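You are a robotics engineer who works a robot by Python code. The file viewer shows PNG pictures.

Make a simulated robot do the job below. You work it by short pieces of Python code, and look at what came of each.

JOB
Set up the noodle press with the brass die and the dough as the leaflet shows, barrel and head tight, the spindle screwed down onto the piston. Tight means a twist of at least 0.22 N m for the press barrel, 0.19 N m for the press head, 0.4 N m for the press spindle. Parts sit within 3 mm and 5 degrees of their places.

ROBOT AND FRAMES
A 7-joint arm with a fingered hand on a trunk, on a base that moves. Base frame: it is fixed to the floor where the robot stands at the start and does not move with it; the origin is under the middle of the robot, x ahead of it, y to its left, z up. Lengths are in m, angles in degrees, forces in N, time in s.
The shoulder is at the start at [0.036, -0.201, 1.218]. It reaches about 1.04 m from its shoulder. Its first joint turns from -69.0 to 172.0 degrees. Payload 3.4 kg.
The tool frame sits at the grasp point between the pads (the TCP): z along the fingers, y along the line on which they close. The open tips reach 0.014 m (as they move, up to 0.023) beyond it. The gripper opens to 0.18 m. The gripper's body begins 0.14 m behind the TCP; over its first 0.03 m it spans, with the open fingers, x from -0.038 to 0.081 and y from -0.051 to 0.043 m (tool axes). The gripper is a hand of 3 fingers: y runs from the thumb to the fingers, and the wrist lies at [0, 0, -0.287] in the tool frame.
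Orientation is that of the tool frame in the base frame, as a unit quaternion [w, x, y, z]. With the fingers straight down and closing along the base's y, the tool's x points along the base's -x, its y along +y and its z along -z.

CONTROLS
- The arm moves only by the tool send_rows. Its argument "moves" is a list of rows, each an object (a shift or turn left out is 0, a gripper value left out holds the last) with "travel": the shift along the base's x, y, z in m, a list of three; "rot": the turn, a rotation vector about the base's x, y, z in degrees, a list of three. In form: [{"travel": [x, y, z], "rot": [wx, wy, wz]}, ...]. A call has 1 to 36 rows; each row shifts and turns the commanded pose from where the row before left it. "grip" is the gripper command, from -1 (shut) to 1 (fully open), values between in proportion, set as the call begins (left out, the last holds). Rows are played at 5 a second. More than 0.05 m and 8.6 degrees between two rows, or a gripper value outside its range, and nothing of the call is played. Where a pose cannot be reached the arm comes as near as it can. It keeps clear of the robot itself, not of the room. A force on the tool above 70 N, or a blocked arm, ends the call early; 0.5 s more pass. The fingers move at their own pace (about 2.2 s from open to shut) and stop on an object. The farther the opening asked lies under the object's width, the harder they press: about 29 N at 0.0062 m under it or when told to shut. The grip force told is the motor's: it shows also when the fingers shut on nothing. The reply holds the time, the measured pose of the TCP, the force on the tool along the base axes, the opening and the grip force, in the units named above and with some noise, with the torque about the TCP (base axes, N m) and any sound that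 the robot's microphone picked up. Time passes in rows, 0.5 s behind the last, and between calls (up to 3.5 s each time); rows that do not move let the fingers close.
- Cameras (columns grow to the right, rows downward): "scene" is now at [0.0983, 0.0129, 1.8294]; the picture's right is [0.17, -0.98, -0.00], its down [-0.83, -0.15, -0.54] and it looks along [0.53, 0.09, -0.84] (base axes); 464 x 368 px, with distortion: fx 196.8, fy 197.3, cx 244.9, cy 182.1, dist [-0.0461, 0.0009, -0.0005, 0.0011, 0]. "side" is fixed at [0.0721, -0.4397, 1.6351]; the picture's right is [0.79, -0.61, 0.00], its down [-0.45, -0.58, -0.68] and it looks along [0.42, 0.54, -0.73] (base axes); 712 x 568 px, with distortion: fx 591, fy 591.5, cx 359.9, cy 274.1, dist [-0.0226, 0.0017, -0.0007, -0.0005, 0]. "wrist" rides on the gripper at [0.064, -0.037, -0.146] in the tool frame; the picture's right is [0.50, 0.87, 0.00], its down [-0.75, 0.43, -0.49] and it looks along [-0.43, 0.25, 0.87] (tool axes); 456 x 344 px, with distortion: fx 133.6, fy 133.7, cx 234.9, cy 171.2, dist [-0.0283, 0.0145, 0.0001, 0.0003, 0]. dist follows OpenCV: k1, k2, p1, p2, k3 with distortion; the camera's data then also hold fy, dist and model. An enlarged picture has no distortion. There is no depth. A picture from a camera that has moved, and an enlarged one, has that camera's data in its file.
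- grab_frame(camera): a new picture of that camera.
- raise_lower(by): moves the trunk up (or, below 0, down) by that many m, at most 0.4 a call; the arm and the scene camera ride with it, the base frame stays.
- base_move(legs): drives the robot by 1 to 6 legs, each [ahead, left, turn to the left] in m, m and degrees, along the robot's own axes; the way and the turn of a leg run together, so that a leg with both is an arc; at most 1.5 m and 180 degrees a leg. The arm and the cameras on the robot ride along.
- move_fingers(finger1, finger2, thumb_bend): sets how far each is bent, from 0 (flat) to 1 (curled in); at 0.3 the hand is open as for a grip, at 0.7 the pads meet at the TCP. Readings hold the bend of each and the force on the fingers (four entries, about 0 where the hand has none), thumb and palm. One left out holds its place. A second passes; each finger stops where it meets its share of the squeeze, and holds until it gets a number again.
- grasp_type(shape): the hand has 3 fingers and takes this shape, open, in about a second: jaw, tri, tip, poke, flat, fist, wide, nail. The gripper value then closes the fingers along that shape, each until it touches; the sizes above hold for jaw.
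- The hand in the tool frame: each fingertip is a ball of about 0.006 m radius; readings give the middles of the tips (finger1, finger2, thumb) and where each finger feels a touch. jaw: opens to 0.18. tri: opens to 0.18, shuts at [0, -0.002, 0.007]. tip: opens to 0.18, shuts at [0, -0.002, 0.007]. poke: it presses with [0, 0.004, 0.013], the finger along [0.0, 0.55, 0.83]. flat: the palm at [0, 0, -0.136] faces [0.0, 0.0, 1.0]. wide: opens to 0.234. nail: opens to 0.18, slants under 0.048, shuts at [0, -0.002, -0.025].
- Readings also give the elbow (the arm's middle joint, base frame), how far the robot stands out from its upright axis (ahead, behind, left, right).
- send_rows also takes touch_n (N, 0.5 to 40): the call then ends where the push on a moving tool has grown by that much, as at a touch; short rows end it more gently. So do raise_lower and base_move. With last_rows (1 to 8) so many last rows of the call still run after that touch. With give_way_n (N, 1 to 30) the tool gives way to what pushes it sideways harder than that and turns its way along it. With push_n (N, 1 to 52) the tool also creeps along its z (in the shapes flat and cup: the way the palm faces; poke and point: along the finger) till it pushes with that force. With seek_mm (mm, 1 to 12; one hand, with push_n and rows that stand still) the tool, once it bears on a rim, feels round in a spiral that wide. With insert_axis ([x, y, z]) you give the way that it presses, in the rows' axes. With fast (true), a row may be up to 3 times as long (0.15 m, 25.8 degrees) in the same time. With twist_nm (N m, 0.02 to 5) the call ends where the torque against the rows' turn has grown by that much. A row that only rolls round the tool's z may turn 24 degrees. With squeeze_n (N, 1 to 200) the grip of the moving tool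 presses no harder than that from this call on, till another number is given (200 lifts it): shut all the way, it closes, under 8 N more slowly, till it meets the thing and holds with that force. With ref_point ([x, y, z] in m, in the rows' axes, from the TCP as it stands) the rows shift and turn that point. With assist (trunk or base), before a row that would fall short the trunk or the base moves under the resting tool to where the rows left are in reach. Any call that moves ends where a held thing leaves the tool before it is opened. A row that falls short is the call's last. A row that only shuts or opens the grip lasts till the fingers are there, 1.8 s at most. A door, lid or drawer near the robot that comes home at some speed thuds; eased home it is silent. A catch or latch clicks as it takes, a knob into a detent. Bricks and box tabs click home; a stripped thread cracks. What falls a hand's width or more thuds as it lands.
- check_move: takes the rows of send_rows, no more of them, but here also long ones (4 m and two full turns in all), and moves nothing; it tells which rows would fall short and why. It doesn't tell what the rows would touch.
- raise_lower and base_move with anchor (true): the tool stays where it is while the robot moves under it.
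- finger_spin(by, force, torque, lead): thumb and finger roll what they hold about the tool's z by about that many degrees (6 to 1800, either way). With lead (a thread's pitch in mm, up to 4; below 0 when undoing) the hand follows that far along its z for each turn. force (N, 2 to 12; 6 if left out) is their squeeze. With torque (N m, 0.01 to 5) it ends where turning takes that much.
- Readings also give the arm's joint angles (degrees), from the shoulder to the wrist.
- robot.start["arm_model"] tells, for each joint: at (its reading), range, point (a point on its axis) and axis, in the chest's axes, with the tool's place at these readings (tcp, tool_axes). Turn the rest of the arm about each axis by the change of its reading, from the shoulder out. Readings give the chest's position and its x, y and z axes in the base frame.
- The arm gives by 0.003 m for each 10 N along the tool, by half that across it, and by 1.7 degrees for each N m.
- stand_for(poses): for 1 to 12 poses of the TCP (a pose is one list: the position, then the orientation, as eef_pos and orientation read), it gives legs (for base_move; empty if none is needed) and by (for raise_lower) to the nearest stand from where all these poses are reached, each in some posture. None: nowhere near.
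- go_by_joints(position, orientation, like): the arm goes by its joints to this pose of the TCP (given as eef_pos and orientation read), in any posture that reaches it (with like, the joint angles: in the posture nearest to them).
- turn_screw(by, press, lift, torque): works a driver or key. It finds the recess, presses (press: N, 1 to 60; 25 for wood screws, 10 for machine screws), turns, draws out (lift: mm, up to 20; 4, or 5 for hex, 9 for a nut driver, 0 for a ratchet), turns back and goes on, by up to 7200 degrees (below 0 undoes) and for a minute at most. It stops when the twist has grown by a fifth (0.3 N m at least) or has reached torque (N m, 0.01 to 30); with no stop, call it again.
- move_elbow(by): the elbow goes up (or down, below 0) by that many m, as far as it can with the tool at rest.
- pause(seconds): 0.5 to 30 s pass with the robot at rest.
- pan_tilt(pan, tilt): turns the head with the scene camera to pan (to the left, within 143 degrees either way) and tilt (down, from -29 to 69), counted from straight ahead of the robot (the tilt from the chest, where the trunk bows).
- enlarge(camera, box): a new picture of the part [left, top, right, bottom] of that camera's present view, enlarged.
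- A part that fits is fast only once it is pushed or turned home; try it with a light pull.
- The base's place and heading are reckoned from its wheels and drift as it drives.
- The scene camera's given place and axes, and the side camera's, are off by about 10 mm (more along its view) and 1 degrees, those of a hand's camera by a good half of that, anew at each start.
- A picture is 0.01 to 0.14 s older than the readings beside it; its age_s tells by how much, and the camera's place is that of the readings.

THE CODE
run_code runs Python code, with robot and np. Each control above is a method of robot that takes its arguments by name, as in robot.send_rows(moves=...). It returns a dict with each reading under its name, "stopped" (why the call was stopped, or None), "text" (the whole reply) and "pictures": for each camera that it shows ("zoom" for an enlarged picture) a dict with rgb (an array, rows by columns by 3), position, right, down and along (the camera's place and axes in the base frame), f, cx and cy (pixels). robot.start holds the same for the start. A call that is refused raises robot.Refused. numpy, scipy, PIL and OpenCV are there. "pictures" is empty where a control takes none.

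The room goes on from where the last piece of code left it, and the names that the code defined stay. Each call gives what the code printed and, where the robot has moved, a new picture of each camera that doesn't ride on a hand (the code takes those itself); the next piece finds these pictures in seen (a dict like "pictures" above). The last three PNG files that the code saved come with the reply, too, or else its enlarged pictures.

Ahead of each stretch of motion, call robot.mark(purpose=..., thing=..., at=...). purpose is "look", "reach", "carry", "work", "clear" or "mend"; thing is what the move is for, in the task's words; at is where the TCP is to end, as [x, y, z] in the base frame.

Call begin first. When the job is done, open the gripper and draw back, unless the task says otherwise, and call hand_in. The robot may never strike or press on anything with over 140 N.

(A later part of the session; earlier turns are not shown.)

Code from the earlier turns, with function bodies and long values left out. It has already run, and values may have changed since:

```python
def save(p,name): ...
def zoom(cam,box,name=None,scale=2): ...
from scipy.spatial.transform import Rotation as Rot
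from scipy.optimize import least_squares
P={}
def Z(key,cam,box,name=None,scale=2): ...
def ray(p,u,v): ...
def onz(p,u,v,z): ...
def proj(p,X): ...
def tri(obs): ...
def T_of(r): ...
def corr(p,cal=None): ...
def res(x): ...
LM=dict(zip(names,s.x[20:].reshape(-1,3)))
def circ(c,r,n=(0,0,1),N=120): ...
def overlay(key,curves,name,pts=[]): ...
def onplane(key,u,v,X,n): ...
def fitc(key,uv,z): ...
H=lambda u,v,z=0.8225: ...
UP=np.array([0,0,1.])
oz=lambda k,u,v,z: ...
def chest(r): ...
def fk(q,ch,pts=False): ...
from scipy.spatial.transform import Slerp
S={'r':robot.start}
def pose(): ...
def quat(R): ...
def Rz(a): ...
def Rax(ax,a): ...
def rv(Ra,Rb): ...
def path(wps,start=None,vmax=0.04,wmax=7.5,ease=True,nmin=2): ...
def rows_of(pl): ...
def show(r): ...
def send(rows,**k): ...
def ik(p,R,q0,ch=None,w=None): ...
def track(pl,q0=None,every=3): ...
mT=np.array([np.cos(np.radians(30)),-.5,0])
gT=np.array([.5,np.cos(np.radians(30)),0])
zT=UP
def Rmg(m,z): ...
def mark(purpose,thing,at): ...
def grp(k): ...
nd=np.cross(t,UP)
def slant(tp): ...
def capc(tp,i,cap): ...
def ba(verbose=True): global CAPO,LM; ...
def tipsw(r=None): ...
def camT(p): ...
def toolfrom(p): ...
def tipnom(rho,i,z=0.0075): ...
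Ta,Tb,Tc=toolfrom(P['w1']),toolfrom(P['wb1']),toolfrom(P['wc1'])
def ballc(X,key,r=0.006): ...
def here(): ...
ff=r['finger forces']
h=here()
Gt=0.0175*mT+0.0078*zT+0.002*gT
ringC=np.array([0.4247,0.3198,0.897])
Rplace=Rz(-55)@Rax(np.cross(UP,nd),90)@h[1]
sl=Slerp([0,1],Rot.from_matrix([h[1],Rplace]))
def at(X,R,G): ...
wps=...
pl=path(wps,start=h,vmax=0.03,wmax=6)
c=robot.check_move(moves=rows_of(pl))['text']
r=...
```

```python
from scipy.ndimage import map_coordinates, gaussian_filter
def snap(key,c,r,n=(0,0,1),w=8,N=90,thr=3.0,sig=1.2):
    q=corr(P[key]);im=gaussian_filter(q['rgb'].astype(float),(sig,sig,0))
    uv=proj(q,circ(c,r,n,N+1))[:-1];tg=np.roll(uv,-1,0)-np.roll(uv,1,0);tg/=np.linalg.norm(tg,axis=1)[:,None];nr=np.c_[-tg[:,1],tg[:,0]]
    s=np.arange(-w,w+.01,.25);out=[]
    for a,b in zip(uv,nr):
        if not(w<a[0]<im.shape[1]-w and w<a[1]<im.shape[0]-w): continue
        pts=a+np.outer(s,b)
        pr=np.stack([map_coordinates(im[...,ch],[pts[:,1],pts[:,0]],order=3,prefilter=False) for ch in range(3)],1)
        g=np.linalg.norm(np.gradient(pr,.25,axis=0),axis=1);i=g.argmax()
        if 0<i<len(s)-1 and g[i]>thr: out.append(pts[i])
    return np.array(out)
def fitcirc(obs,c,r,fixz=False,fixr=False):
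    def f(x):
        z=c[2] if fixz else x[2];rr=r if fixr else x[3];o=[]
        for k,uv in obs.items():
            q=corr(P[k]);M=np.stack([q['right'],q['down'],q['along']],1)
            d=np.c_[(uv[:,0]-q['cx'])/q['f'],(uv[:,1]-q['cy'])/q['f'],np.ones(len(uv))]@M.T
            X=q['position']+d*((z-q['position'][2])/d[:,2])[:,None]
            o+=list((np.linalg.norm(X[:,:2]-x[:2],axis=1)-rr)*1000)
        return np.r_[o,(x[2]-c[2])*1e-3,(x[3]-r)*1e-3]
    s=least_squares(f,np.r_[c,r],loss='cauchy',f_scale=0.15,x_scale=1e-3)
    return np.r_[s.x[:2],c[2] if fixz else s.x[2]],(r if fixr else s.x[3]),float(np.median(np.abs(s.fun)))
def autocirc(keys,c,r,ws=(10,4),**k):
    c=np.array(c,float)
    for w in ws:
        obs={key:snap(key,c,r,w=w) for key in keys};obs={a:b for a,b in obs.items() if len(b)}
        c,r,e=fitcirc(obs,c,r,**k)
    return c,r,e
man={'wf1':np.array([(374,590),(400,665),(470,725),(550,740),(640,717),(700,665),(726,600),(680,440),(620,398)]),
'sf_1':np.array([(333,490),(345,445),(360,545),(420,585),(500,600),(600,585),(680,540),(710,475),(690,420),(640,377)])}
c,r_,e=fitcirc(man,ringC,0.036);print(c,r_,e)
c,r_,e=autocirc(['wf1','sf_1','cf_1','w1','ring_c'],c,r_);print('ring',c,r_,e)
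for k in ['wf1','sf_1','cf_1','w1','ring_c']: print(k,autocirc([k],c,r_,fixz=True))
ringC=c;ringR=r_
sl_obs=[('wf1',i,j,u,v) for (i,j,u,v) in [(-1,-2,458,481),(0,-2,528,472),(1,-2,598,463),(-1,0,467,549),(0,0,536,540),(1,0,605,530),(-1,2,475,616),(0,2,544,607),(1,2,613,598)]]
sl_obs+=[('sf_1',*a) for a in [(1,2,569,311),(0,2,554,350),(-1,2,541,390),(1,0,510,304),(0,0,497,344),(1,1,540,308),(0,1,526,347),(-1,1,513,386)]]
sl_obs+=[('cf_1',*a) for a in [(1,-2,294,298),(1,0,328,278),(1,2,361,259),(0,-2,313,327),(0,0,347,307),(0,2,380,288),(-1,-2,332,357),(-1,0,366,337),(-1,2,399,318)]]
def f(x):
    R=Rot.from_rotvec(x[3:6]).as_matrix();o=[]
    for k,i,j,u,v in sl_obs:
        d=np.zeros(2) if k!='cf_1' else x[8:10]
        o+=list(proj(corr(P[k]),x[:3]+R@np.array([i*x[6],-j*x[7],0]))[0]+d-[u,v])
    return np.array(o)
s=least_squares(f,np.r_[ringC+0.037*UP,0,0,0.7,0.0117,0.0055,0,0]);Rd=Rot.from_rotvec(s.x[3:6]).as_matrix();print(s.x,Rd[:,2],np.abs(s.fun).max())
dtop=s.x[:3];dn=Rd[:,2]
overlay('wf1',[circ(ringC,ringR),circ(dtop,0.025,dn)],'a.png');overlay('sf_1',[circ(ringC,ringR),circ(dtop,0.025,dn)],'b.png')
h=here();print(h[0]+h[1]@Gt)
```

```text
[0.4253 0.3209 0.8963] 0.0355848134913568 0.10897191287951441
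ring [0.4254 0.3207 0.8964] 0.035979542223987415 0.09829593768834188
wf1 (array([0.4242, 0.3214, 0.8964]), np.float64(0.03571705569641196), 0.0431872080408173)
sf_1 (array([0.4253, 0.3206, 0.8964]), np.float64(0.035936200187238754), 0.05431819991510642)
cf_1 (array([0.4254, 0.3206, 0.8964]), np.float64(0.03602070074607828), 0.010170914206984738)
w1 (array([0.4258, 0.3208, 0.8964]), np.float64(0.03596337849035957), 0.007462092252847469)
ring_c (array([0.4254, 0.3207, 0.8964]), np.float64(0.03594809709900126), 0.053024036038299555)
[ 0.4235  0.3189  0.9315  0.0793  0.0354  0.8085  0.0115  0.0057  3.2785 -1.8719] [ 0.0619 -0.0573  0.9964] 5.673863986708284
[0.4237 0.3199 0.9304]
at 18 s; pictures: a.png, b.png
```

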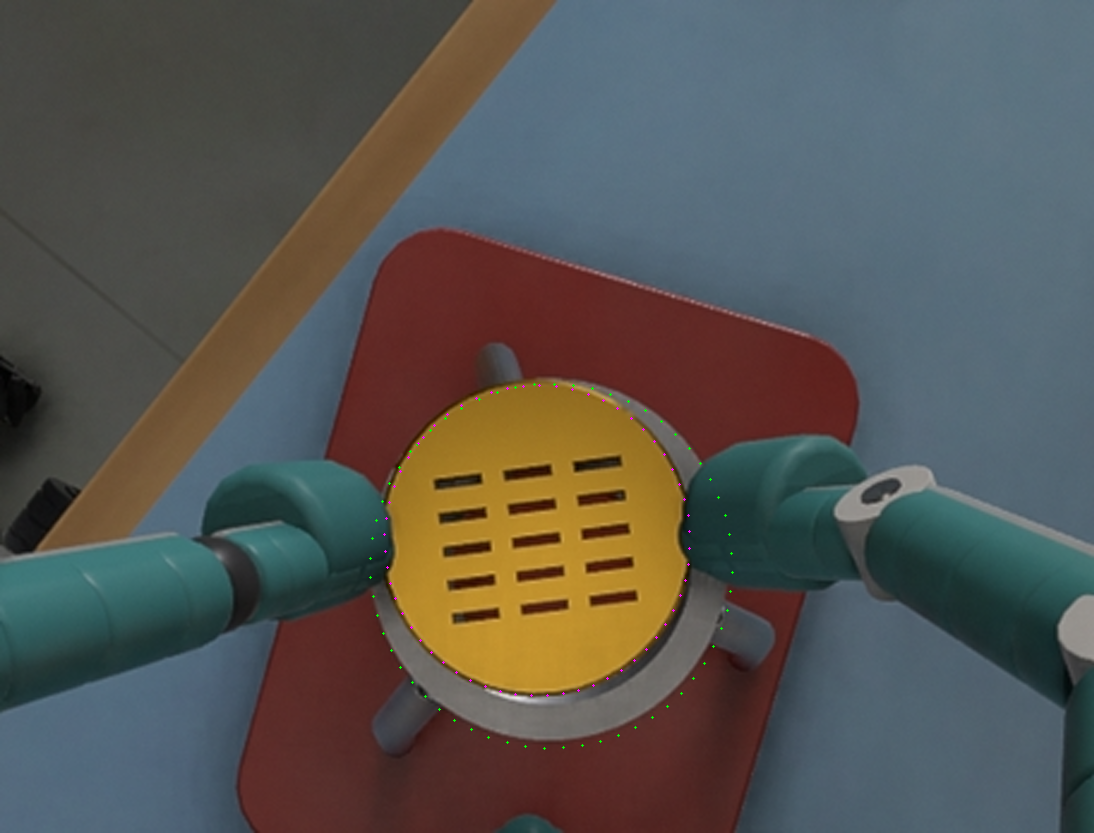

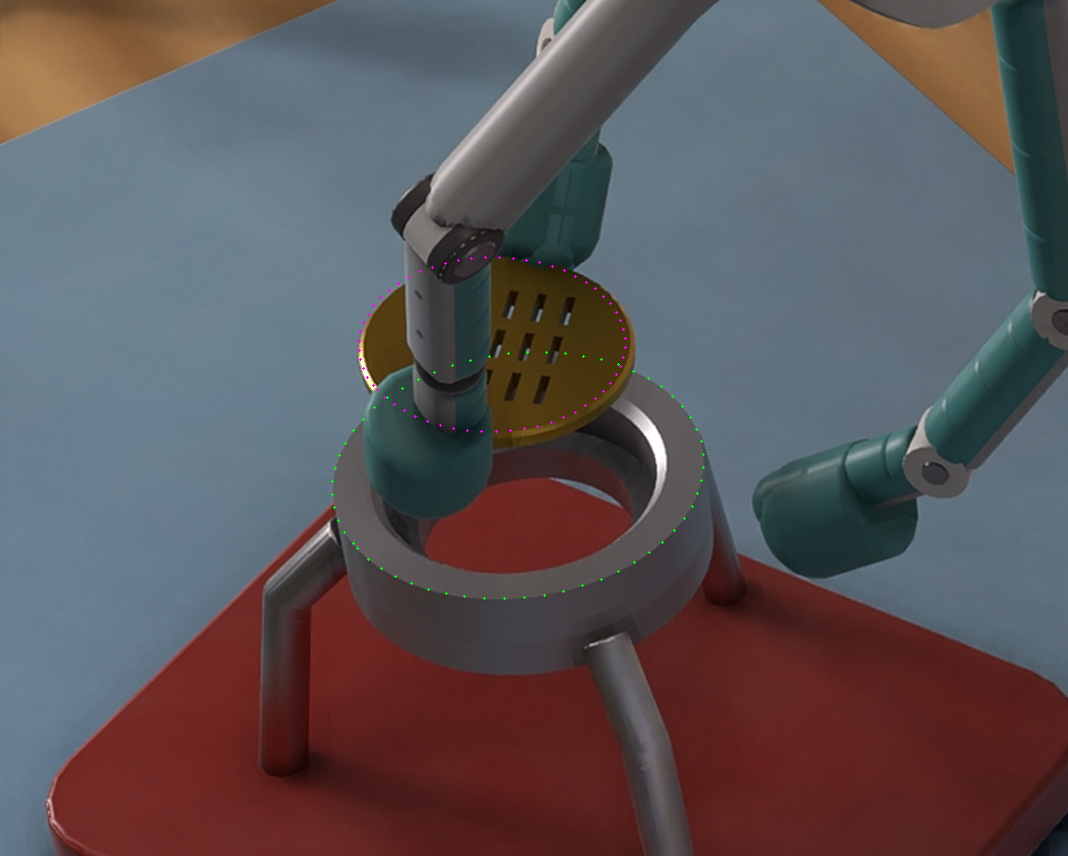

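```python
h=here();dmid=dtop-0.002*dn
Gt=h[1].T@(dmid-h[0]);print(Gt)
ax=np.cross(dn,UP);Rl=Rot.from_rotvec(ax/np.linalg.norm(ax)*np.arcsin(np.linalg.norm(ax))).as_matrix()@h[1]
tgt=np.array([dmid[0]+0.0010,dmid[1]+0.0023,ringC[2]+0.0085])
pl=path([at(tgt,Rl,Gt)],start=h,vmax=0.007,wmax=2)
mark('carry','brass die',pl[-1][0])
r=send(rows_of(pl),touch_n=2);print(r['fingertips'])
Z('wg1','wrist',[190,110,280,190],None,2.4)
Z('sg_1','side',[225,175,305,245],None,1.5)
Z('cg_1','scene',[183,200,213,230],None,2)
h=here();dm=h[0]+h[1]@Gt;print(dm)
for k in ['wg1','sg_1','cg_1']:
    a=autocirc([k],ringC,ringR,fixz=True,ws=(14,5));b=autocirc([k],dm+0.0015*UP,0.0255,fixz=True,ws=(12,5));print(k,a,b,(a[0]-b[0])*1000)
    overlay(k,[circ(a[0],a[1]),circ(b[0],b[1])],{'wg1':'a.png','sg_1':'b.png','cg_1':'c.png'}[k])
```

```text
[ 0.015  -0.0074  0.0084]
t 19.1 stop: None | p [0.4363 0.3046 0.9091] z [-0.24   0.299 -0.923] yaw -78.2 | F [-0.8, 0.4, -0.1] T [-0.03, 0.01, 0.01] | gap 0.044 8.6 ff [8.3, 0.0, 0.0, 0.1, 8.3, 0.0] | q [86.6, -6.4, -90.9, 63.9, -76.3, 75.6, -122.3]
[[0.0302, 0.0183, 0.0086], [-0.0378, 0.0214, 0.0074], [-0.0006, -0.0323, 0.0075]]
[0.426 0.321 0.907]
wg1 (array([0.4252, 0.3212, 0.8964]), np.float64(0.035976408574190544), 0.015143339449560922) (array([0.4263, 0.3216, 0.9085]), np.float64(0.0256510083289829), 0.1607347261257958) [ -1.1144  -0.4205 -12.0821]
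sg_1 (array([0.4253, 0.3206, 0.8964]), np.float64(0.03592710683033178), 0.04586974856522763) (array([0.4255, 0.3193, 0.9085]), np.float64(0.02554889285237211), 0.15065891920018268) [ -0.1419   1.3338 -12.0821]
cg_1 (array([0.4252, 0.3208, 0.8964]), np.float64(0.03593351555775567), 0.05211552540920761) (array([0.4247, 0.3202, 0.9085]), np.float64(0.02585947840248814), 0.1574354751934827) [  0.4752   0.5487 -12.0821]
at 19 s; pictures: scene, side, a.png, b.png, c.png
```

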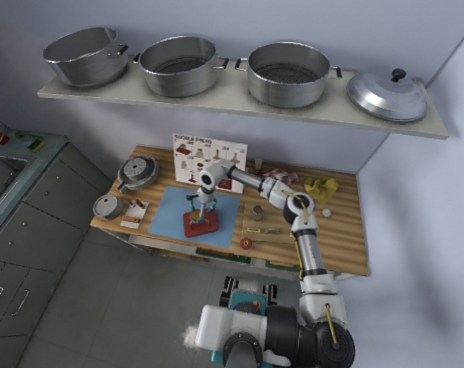

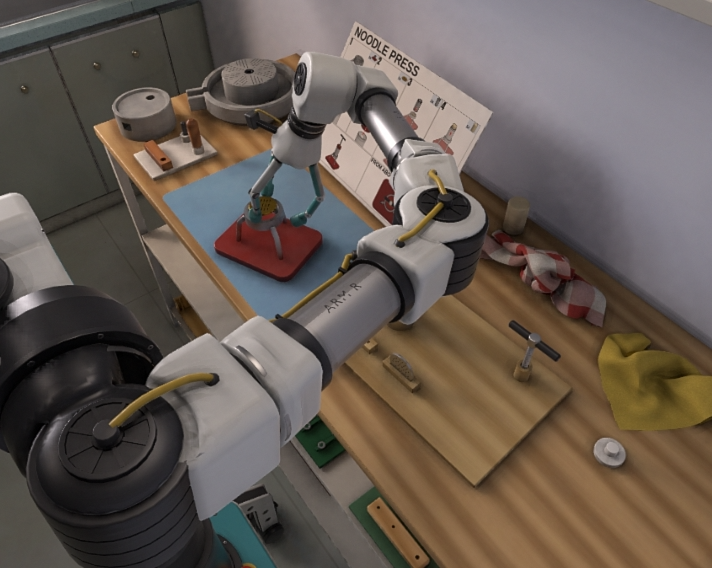

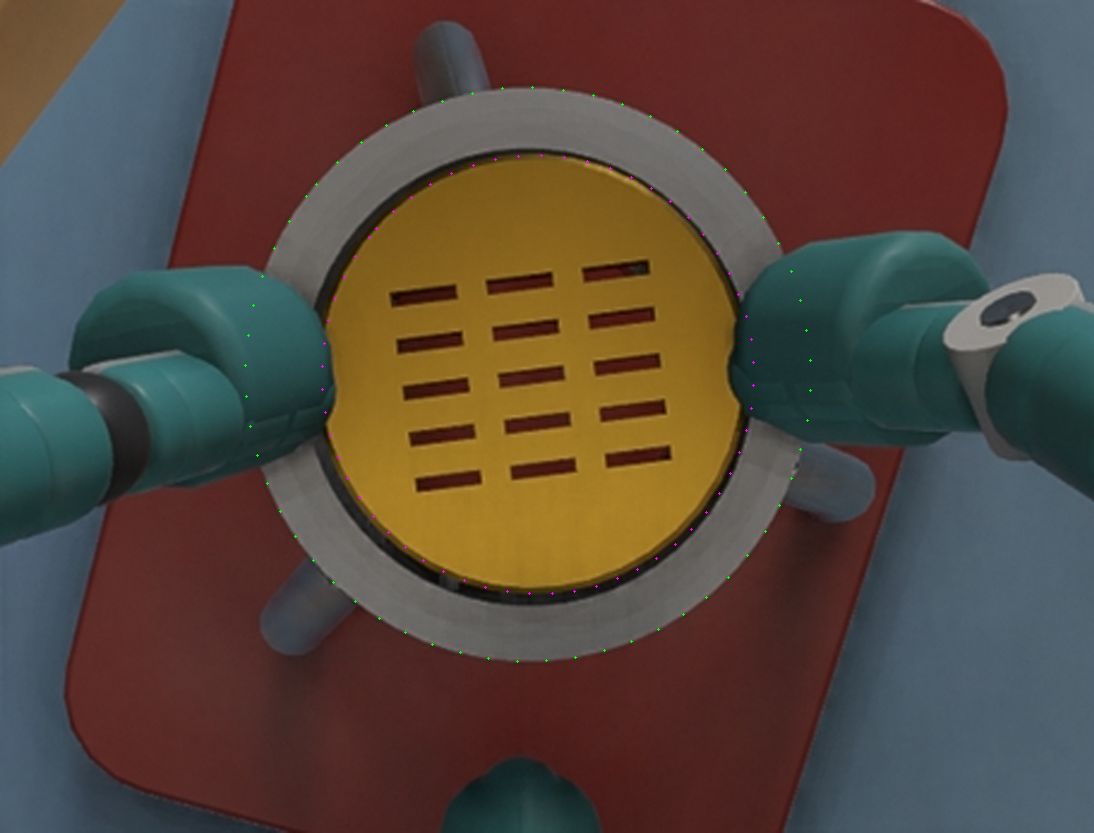

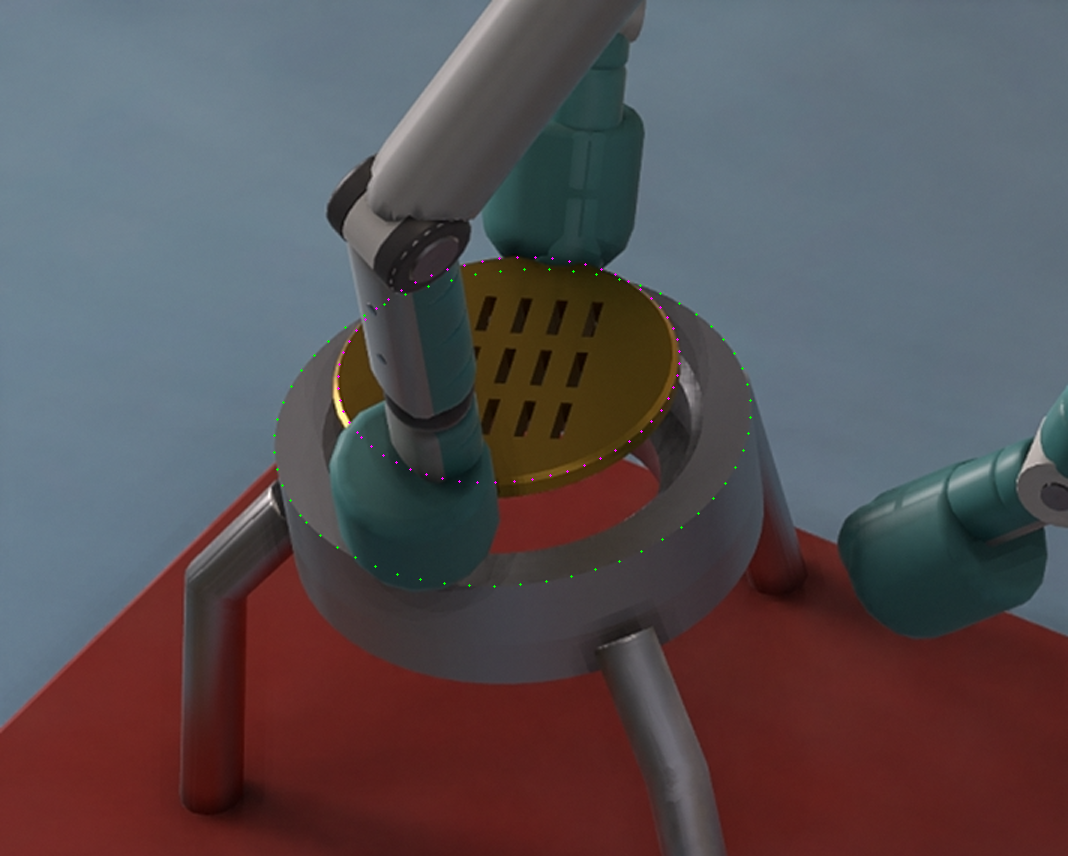

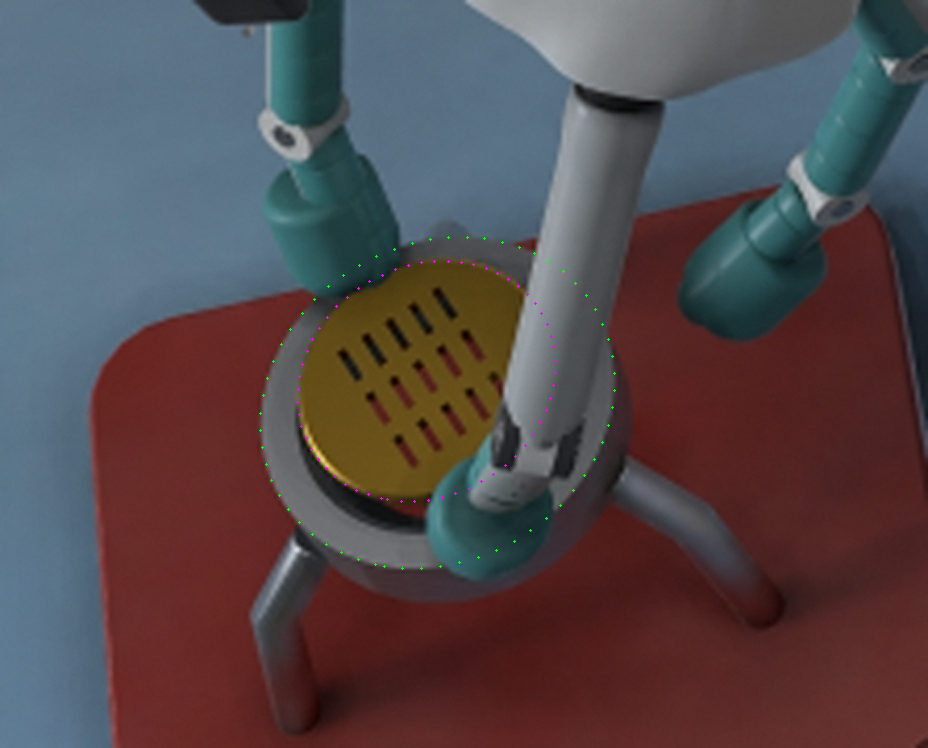

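```python
mark('carry','brass die',h[0]+[0,-0.001,-0.004])
rows=[{'travel':[0,-0.0006,-0.001]},{'travel':[0,-0.0005,-0.001]}]+[{'travel':[0,0,-0.001]}]*5
r=send(rows,touch_n=2);print(r['fingertips'],r.get('touch'))
Z('wg2','wrist',[190,110,280,190],None,2.4)
Z('sg_2','side',[225,175,305,245],None,1.5)
h=here();dm=h[0]+h[1]@Gt;print(dm)
for k in ['wg2','sg_2']:
    a=autocirc([k],ringC,ringR,fixz=True,ws=(14,5));b=autocirc([k],dm,0.0255,fixz=True,ws=(12,5));print(k,a,b,(a[0]-b[0])*1000)
    overlay(k,[circ(a[0],a[1]),circ(b[0],b[1])],{'wg2':'a.png','sg_2':'b.png'}[k])
```

```text
t 20.6 stop: stopped in row 5: the force on the tool changed by as much as was asked; the commanded pose now lies on the row's line, as far along as the tool got | p [0.4376 0.3037 0.9064] z [-0.239  0.298 -0.924] yaw -78.4 | F [-0.7, 0.7, -0.4] T [0.0, 0.01, 0.01] | gap 0.0436 9.5 ff [9.2, 0.0, 0.0, 0.1, 9.0, 0.1] | q [86.3, -6.3, -91.0, 64.1, -76.5, 75.3, -122.3]
[[0.0315, 0.0187, 0.0095], [-0.0378, 0.0214, 0.0074], [0.0008, -0.0299, 0.0086]] [[0.0303, 0.0163, 0.0098], None, [0.0034, -0.0272, 0.008]]
[0.4241 0.3199 0.9039]
wg2 (array([0.4234, 0.3208, 0.8964]), np.float64(0.03594373713938891), 0.017107652565667014) (array([0.4245, 0.321 , 0.9039]), np.float64(0.02554023873984399), 0.09741596518770407) [-1.086  -0.1737 -7.485 ]
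sg_2 (array([0.4253, 0.3206, 0.8964]), np.float64(0.035910613894524414), 0.050363256087548186) (array([0.4262, 0.321 , 0.9039]), np.float64(0.025851840258039473), 0.10980005497222833) [-0.8783 -0.3552 -7.485 ]
at 21 s; pictures: scene, side, a.png, b.png
```

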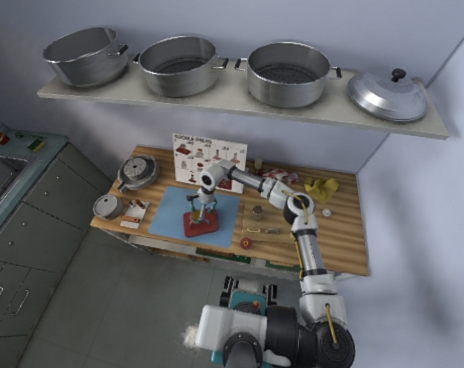

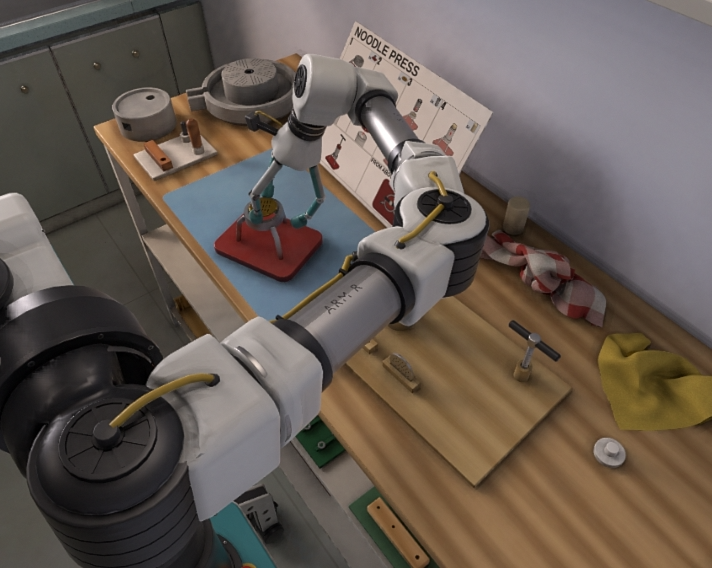

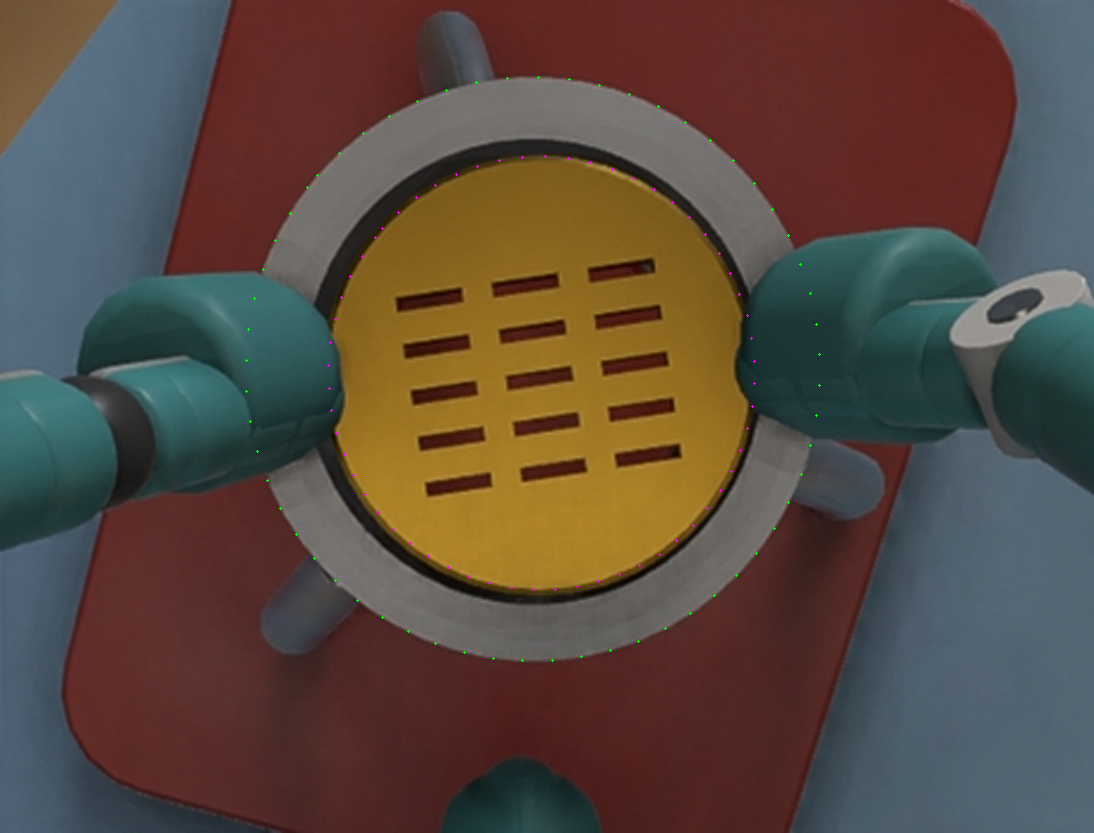

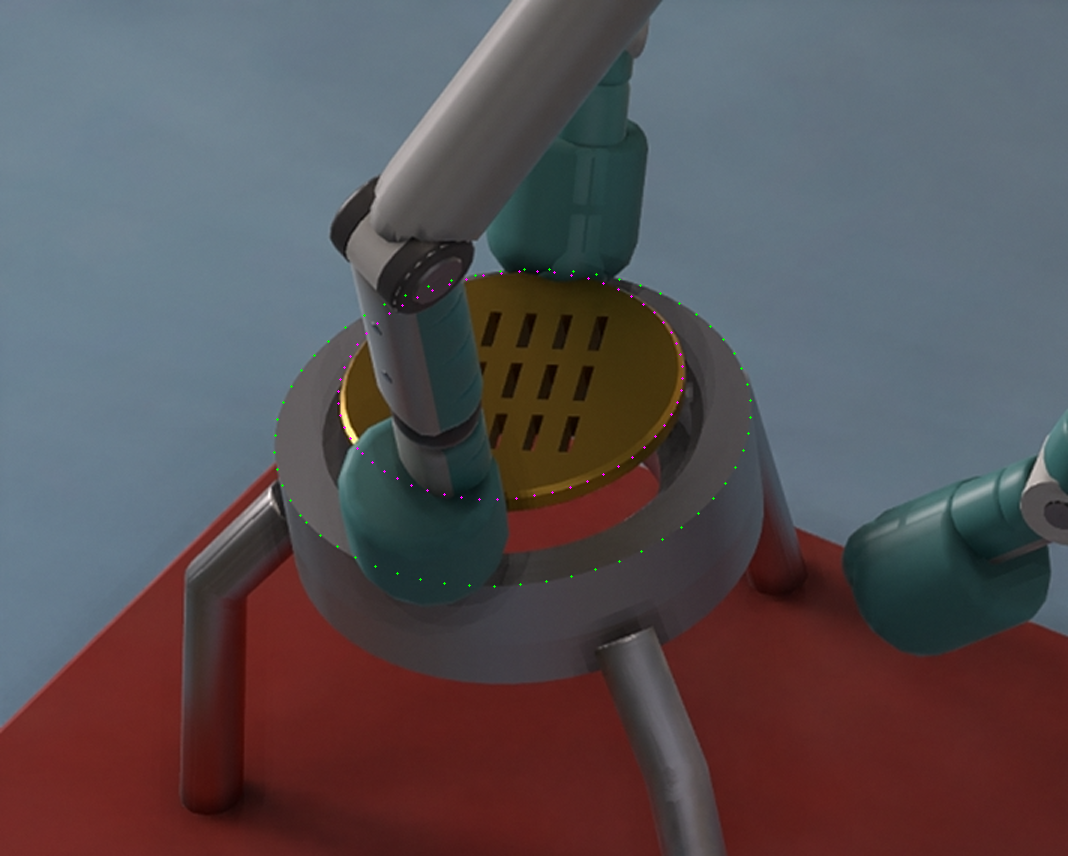

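```python
mark('clear','brass die',h[0])
r=send([{}],grip=0.085/0.09-1);print([l for l in r['text'].split('\n') if 'sound' in l or 'hear' in l])
Z('wg3','wrist',[190,110,280,190],'a.png',2.4)
Z('sg_3','side',[225,175,305,245],'b.png',1.5)
```

```text
t 22.4 stop: None | p [0.4376 0.3038 0.9067] z [-0.239  0.298 -0.924] yaw -78.4 | F [0.4, 0.4, -0.2] T [0.02, 0.02, 0.02] | gap 0.0856 0.0 ff [0.0, 0.0, 0.0, 0.1, 0.0, 0.1] | q [86.3, -6.3, -91.0, 64.0, -76.4, 75.4, -122.4]
[]
at 22 s; pictures: scene, side, a.png, b.png
```

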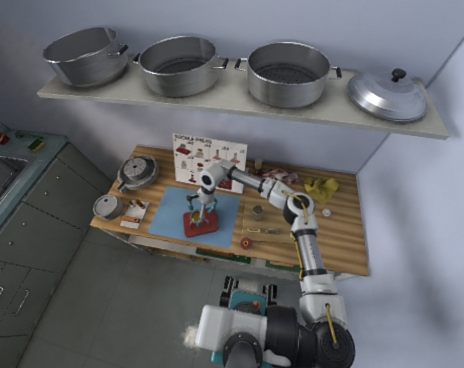

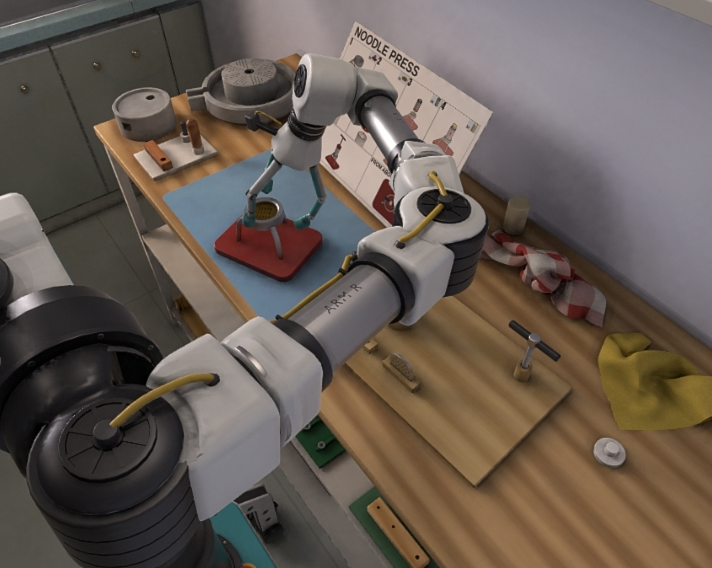

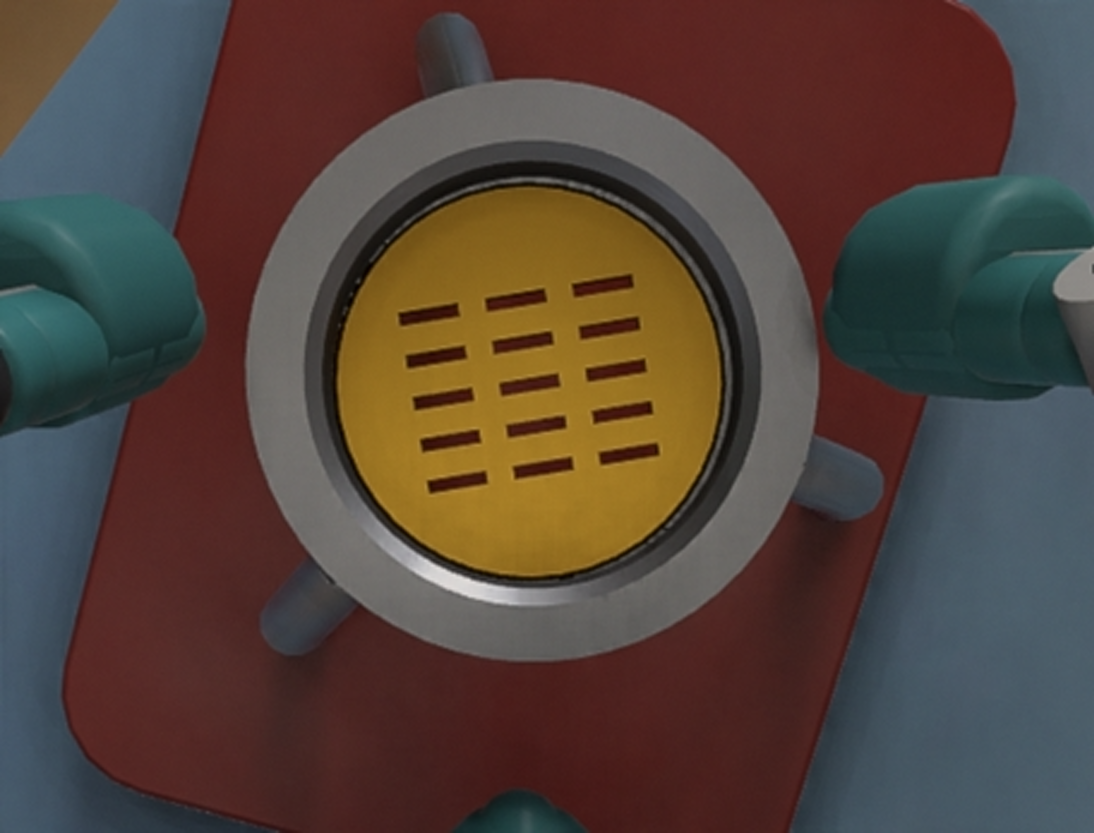

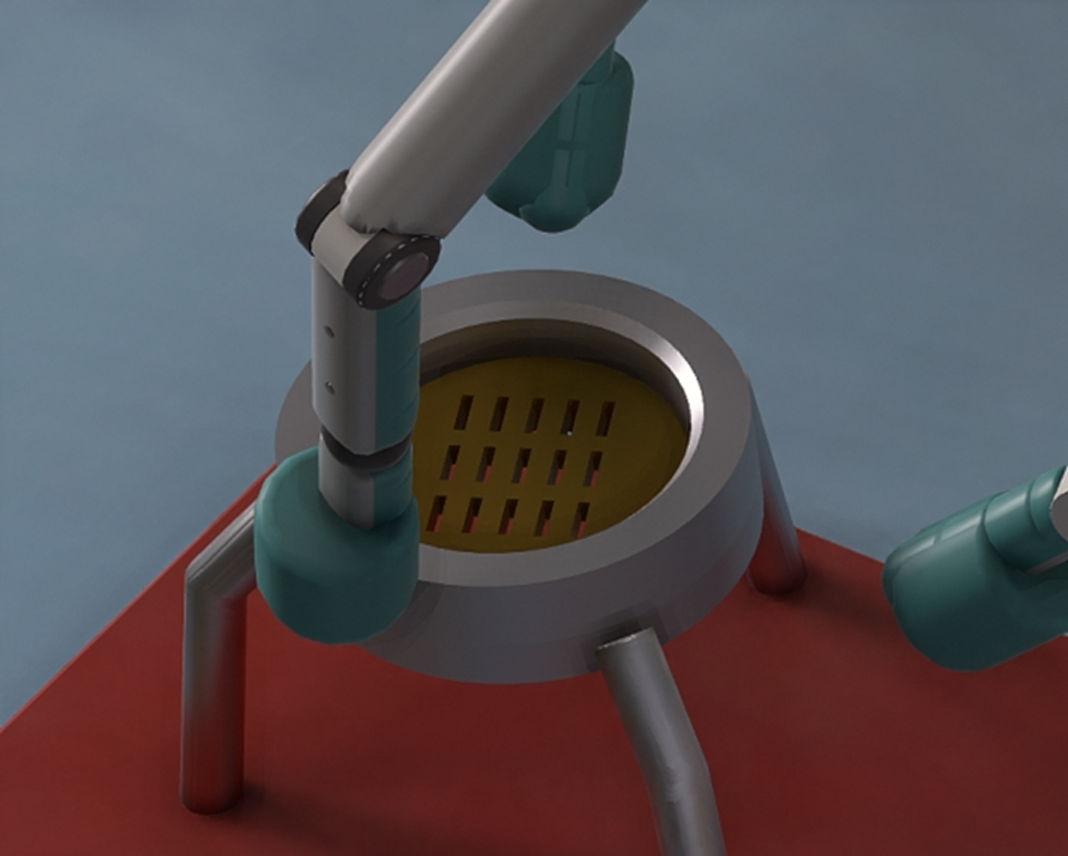

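```python
sl_obs=[('wg3',*a) for a in [(-1,-2,429,314),(0,-2,516,299),(1,-2,603,286),(-1,0,443,399),(0,0,529,384),(1,0,616,370),(-1,2,457,482),(0,2,543,467),(1,2,629,453)]]
sl_obs+=[('sg_3',*a) for a in [(1,-2,463,413),(1,0,535,416),(1,2,606,419),(0,-2,450,463),(0,0,521,466),(0,2,593,469),(-1,-2,436,514),(-1,0,508,517),(-1,2,580,520)]]
def f(x):
    R=Rot.from_rotvec(x[3:6]).as_matrix();o=[]
    for k,i,j,u,v in sl_obs:
        o+=list(proj(corr(P[k]),x[:3]+R@np.array([i*x[6],-j*x[7],0]))[0]-[u,v])
    return np.array(o)
s=least_squares(f,np.r_[ringC,0,0,0.8,0.0117,0.0055]);print(s.x,Rot.from_rotvec(s.x[3:6]).as_matrix()[:,2],np.abs(s.fun).max())
for k in ['sd1','sd_1','se_1','sc2']: print(k,autocirc([k],LM['barrel']-0.0008*UP,0.026,fixz=True,ws=(8,4)))
def Rv(yaw): return Rz(yaw)@np.diag([-1.,1,-1])
q=S['r']['joint angles']
for y in [-20,-30,-40]:
    print(y,ik(np.array([.4253,.3207,.97]),Rv(y),q)[0].round(0),ik(np.array([.5085,.02,.886]),Rv(y),q)[0].round(0))
```

```text
[0.4241 0.3199 0.8888 0.0035 0.0073 0.852  0.0115 0.0055] [ 0.0078 -0.0002  1.    ] 7.448612790376728
sd1 (array([0.5083, 0.02  , 0.9027]), np.float64(0.02637555180849552), 0.1102100790321154)
sd_1 (array([0.5078, 0.0187, 0.9027]), np.float64(0.025168757816399174), 0.09221471243699153)
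se_1 (array([0.508 , 0.0201, 0.9027]), np.float64(0.026483091597298995), 0.060363891732742245)
sc2 (array([0.5088, 0.02  , 0.9027]), np.float64(0.02360622328479855), 0.08972587804598892)
-20 [ 100.  -21.  -93.   57.  -82.   89. -172.] [  93.   22.  -97.   90.  -90.   83. -182.]
-30 [ 100.  -21.  -93.   57.  -82.   89. -162.] [  93.   22.  -97.   90.  -90.   83. -172.]
-40 [ 100.  -21.  -93.   57.  -81.   89. -152.] [  94.   22.  -97.   90.  -90.   83. -162.]
at 22 s; pictures: none, as the robot has not moved
```

```python
h=here()
barC=np.array([0.5084,0.0200,0.9035])
Rg=Rv(-42)
pg=np.array([barC[0],barC[1],0.888])
sl=Slerp([0,1],Rot.from_matrix([h[1],Rg]))
wps=[(h[0]+[0.008,-0.01,0.055],sl(0.1).as_matrix()),(np.array([0.48,0.14,0.985]),sl(0.65).as_matrix()),(pg+[0,0.003,0.055],Rg),(pg,Rg)]
pl=path(wps,start=h,vmax=0.03,wmax=6)
print(len(pl));track(pl,every=4)
c=robot.check_move(moves=rows_of(pl))['text'];print(c)
if 'every row is in reach' in c:
    mark('reach','press barrel',pg)
    r=send(rows_of(pl))
    Z('wh1','wrist',[175,90,295,200],None,2.4)
    Z('sh_1','side',[350,240,450,345],'b.png',1.5)
    h=here();print(h[0])
    a=autocirc(['wh1'],barC-0.0008*UP,0.0263,fixz=True,ws=(16,5));print(a)
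    overlay('wh1',[circ(a[0],a[1]),circ([h[0][0],h[0][1],a[0][2]],a[1])],'a.png',list(tipsw()))
```

```text
17
0 [  86.   -7.  -91.   64.  -76.   75. -123.] elbow [ 0.41 -0.13  1.17] wrist [0.5  0.22 1.17]  
4 [  93.   -6.  -89.   64.  -75.   83. -129.] elbow [ 0.42 -0.13  1.22] wrist [0.51 0.21 1.24]  
8 [  97.    7.  -90.   77.  -78.   89. -142.] elbow [ 0.42 -0.22  1.25] wrist [0.51 0.13 1.27]  
12 [  97.   21.  -92.   88.  -84.   89. -157.] elbow [ 0.41 -0.31  1.25] wrist [0.51 0.03 1.25]  
16 [  93.   23.  -96.   90.  -90.   84. -160.] elbow [ 0.41 -0.32  1.21] wrist [0.51 0.02 1.18]  
every row is in reach
fingertips at the last pose, as now bent (base frame): [[0.496, 0.065, 0.881], [0.559, 0.008, 0.881], [0.478, -0.018, 0.882]]
t 26.1 stop: None | p [0.5103 0.0197 0.888 ] z [ 0.003  0.007 -1.   ] yaw -42.1 | F [-1.1, -0.1, 0.9] T [0.01, -0.01, 0.02] | gap 0.0855 0.1 ff [0.0, 0.1, 0.0, 0.1, 0.0, 0.0] | q [93.0, 22.6, -95.4, 90.4, -90.4, 84.2, -160.2]
[0.5097 0.0204 0.8878]
(array([0.509 , 0.02  , 0.9027]), np.float64(0.025080704687262582), 0.1648354976070826)
at 26 s; pictures: scene, side, b.png, a.png
```

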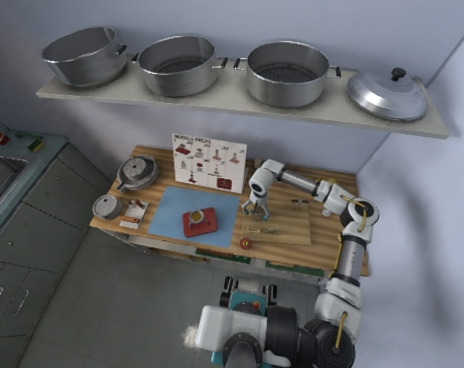

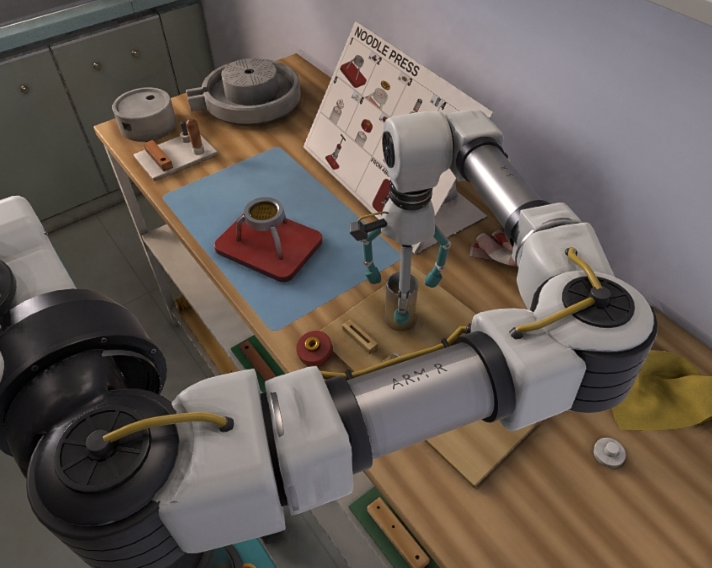

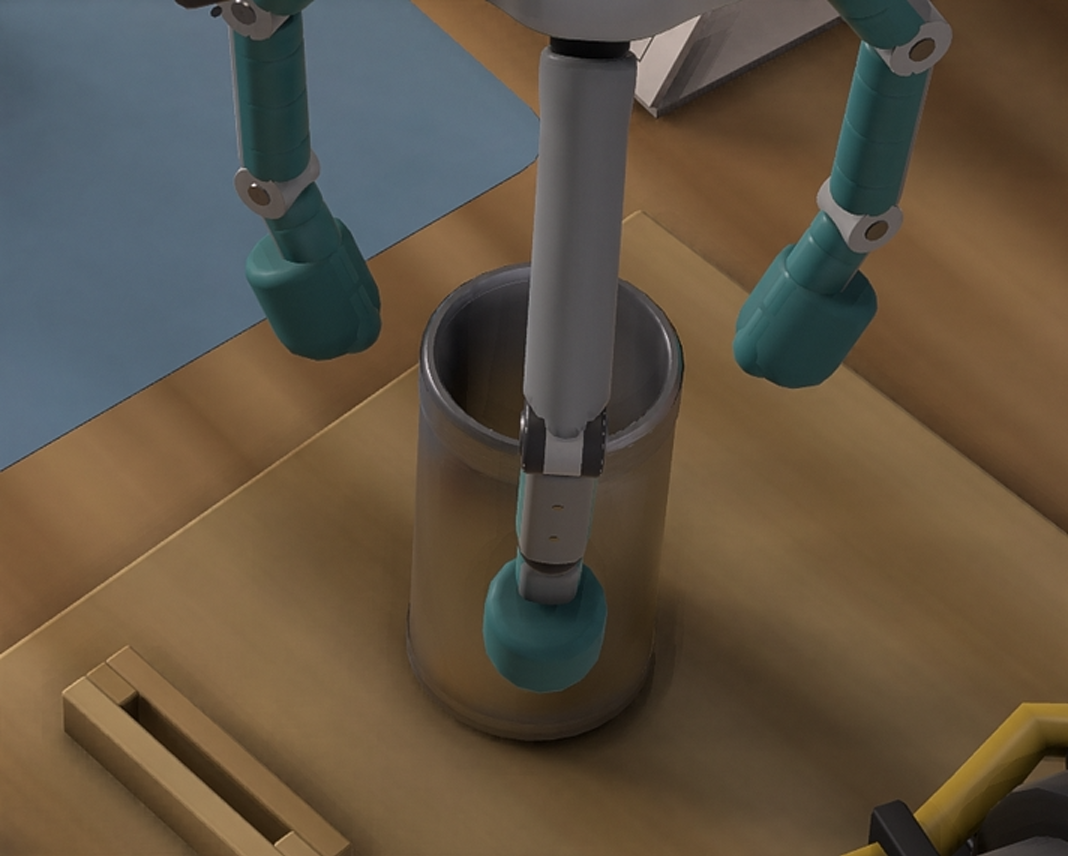

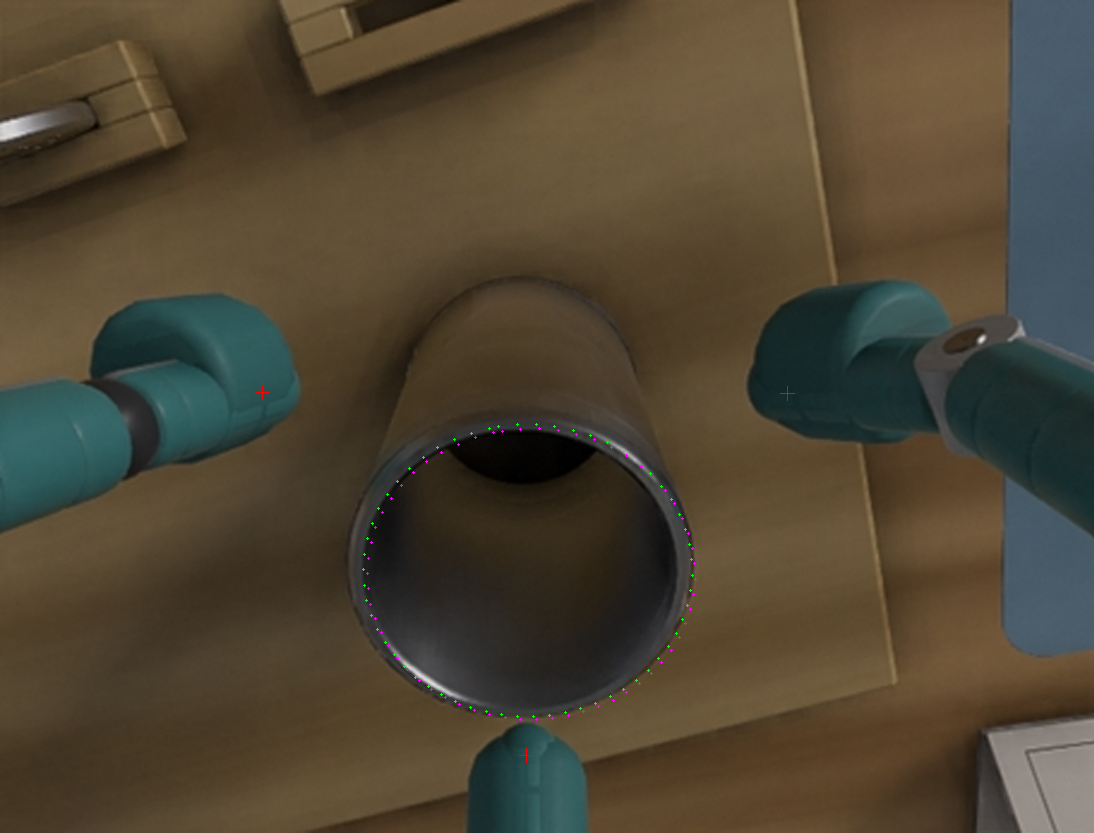

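```python
def level(R,frac=1.0):
    z=R[:,2];ax=np.cross(z,-UP);return [float(x) for x in np.degrees(ax)*frac]
print(level(h[1]),level(pose()[1]))
lv=(np.array(level(h[1]))+np.array(level(pose()[1])))/2
mark('reach','press barrel',pg)
r=send([{'travel':[-0.001,-0.0003,0],'rot':[float(x) for x in lv]},{},{},{},{}],grip=-1,squeeze_n=24)
print(r['bend'],r['fingertips'],r.get('touch'))
Z('wh2','wrist',[185,110,285,200],'a.png',2.4)
```

```text
[-0.3348115696914087, 0.1541889631269427, 0.0] [-0.4279184402079341, 0.1646545766716488, 0.0]
t 27.7 stop: None | p [0.5099 0.0189 0.8889] z [ 0.004 -0.001 -1.   ] yaw -41.9 | F [0.3, 0.5, -0.4] T [0.02, 0.02, 0.0] | gap 0.0485 17.3 ff [1.2, 0.8, 0.0, 0.0, 1.0, 0.0] | q [93.1, 22.4, -95.6, 90.5, -90.5, 84.5, -159.9]
[0.59, 0.59, 0.59] [[0.0268, 0.0156, 0.008], [-0.0274, 0.0149, 0.0082], [0.0006, -0.0319, 0.0071]] [[0.0228, 0.0129, 0.0074], [-0.0224, 0.0124, 0.0082], [0.0014, -0.0261, 0.0081]]
at 28 s; pictures: scene, side, a.png
```

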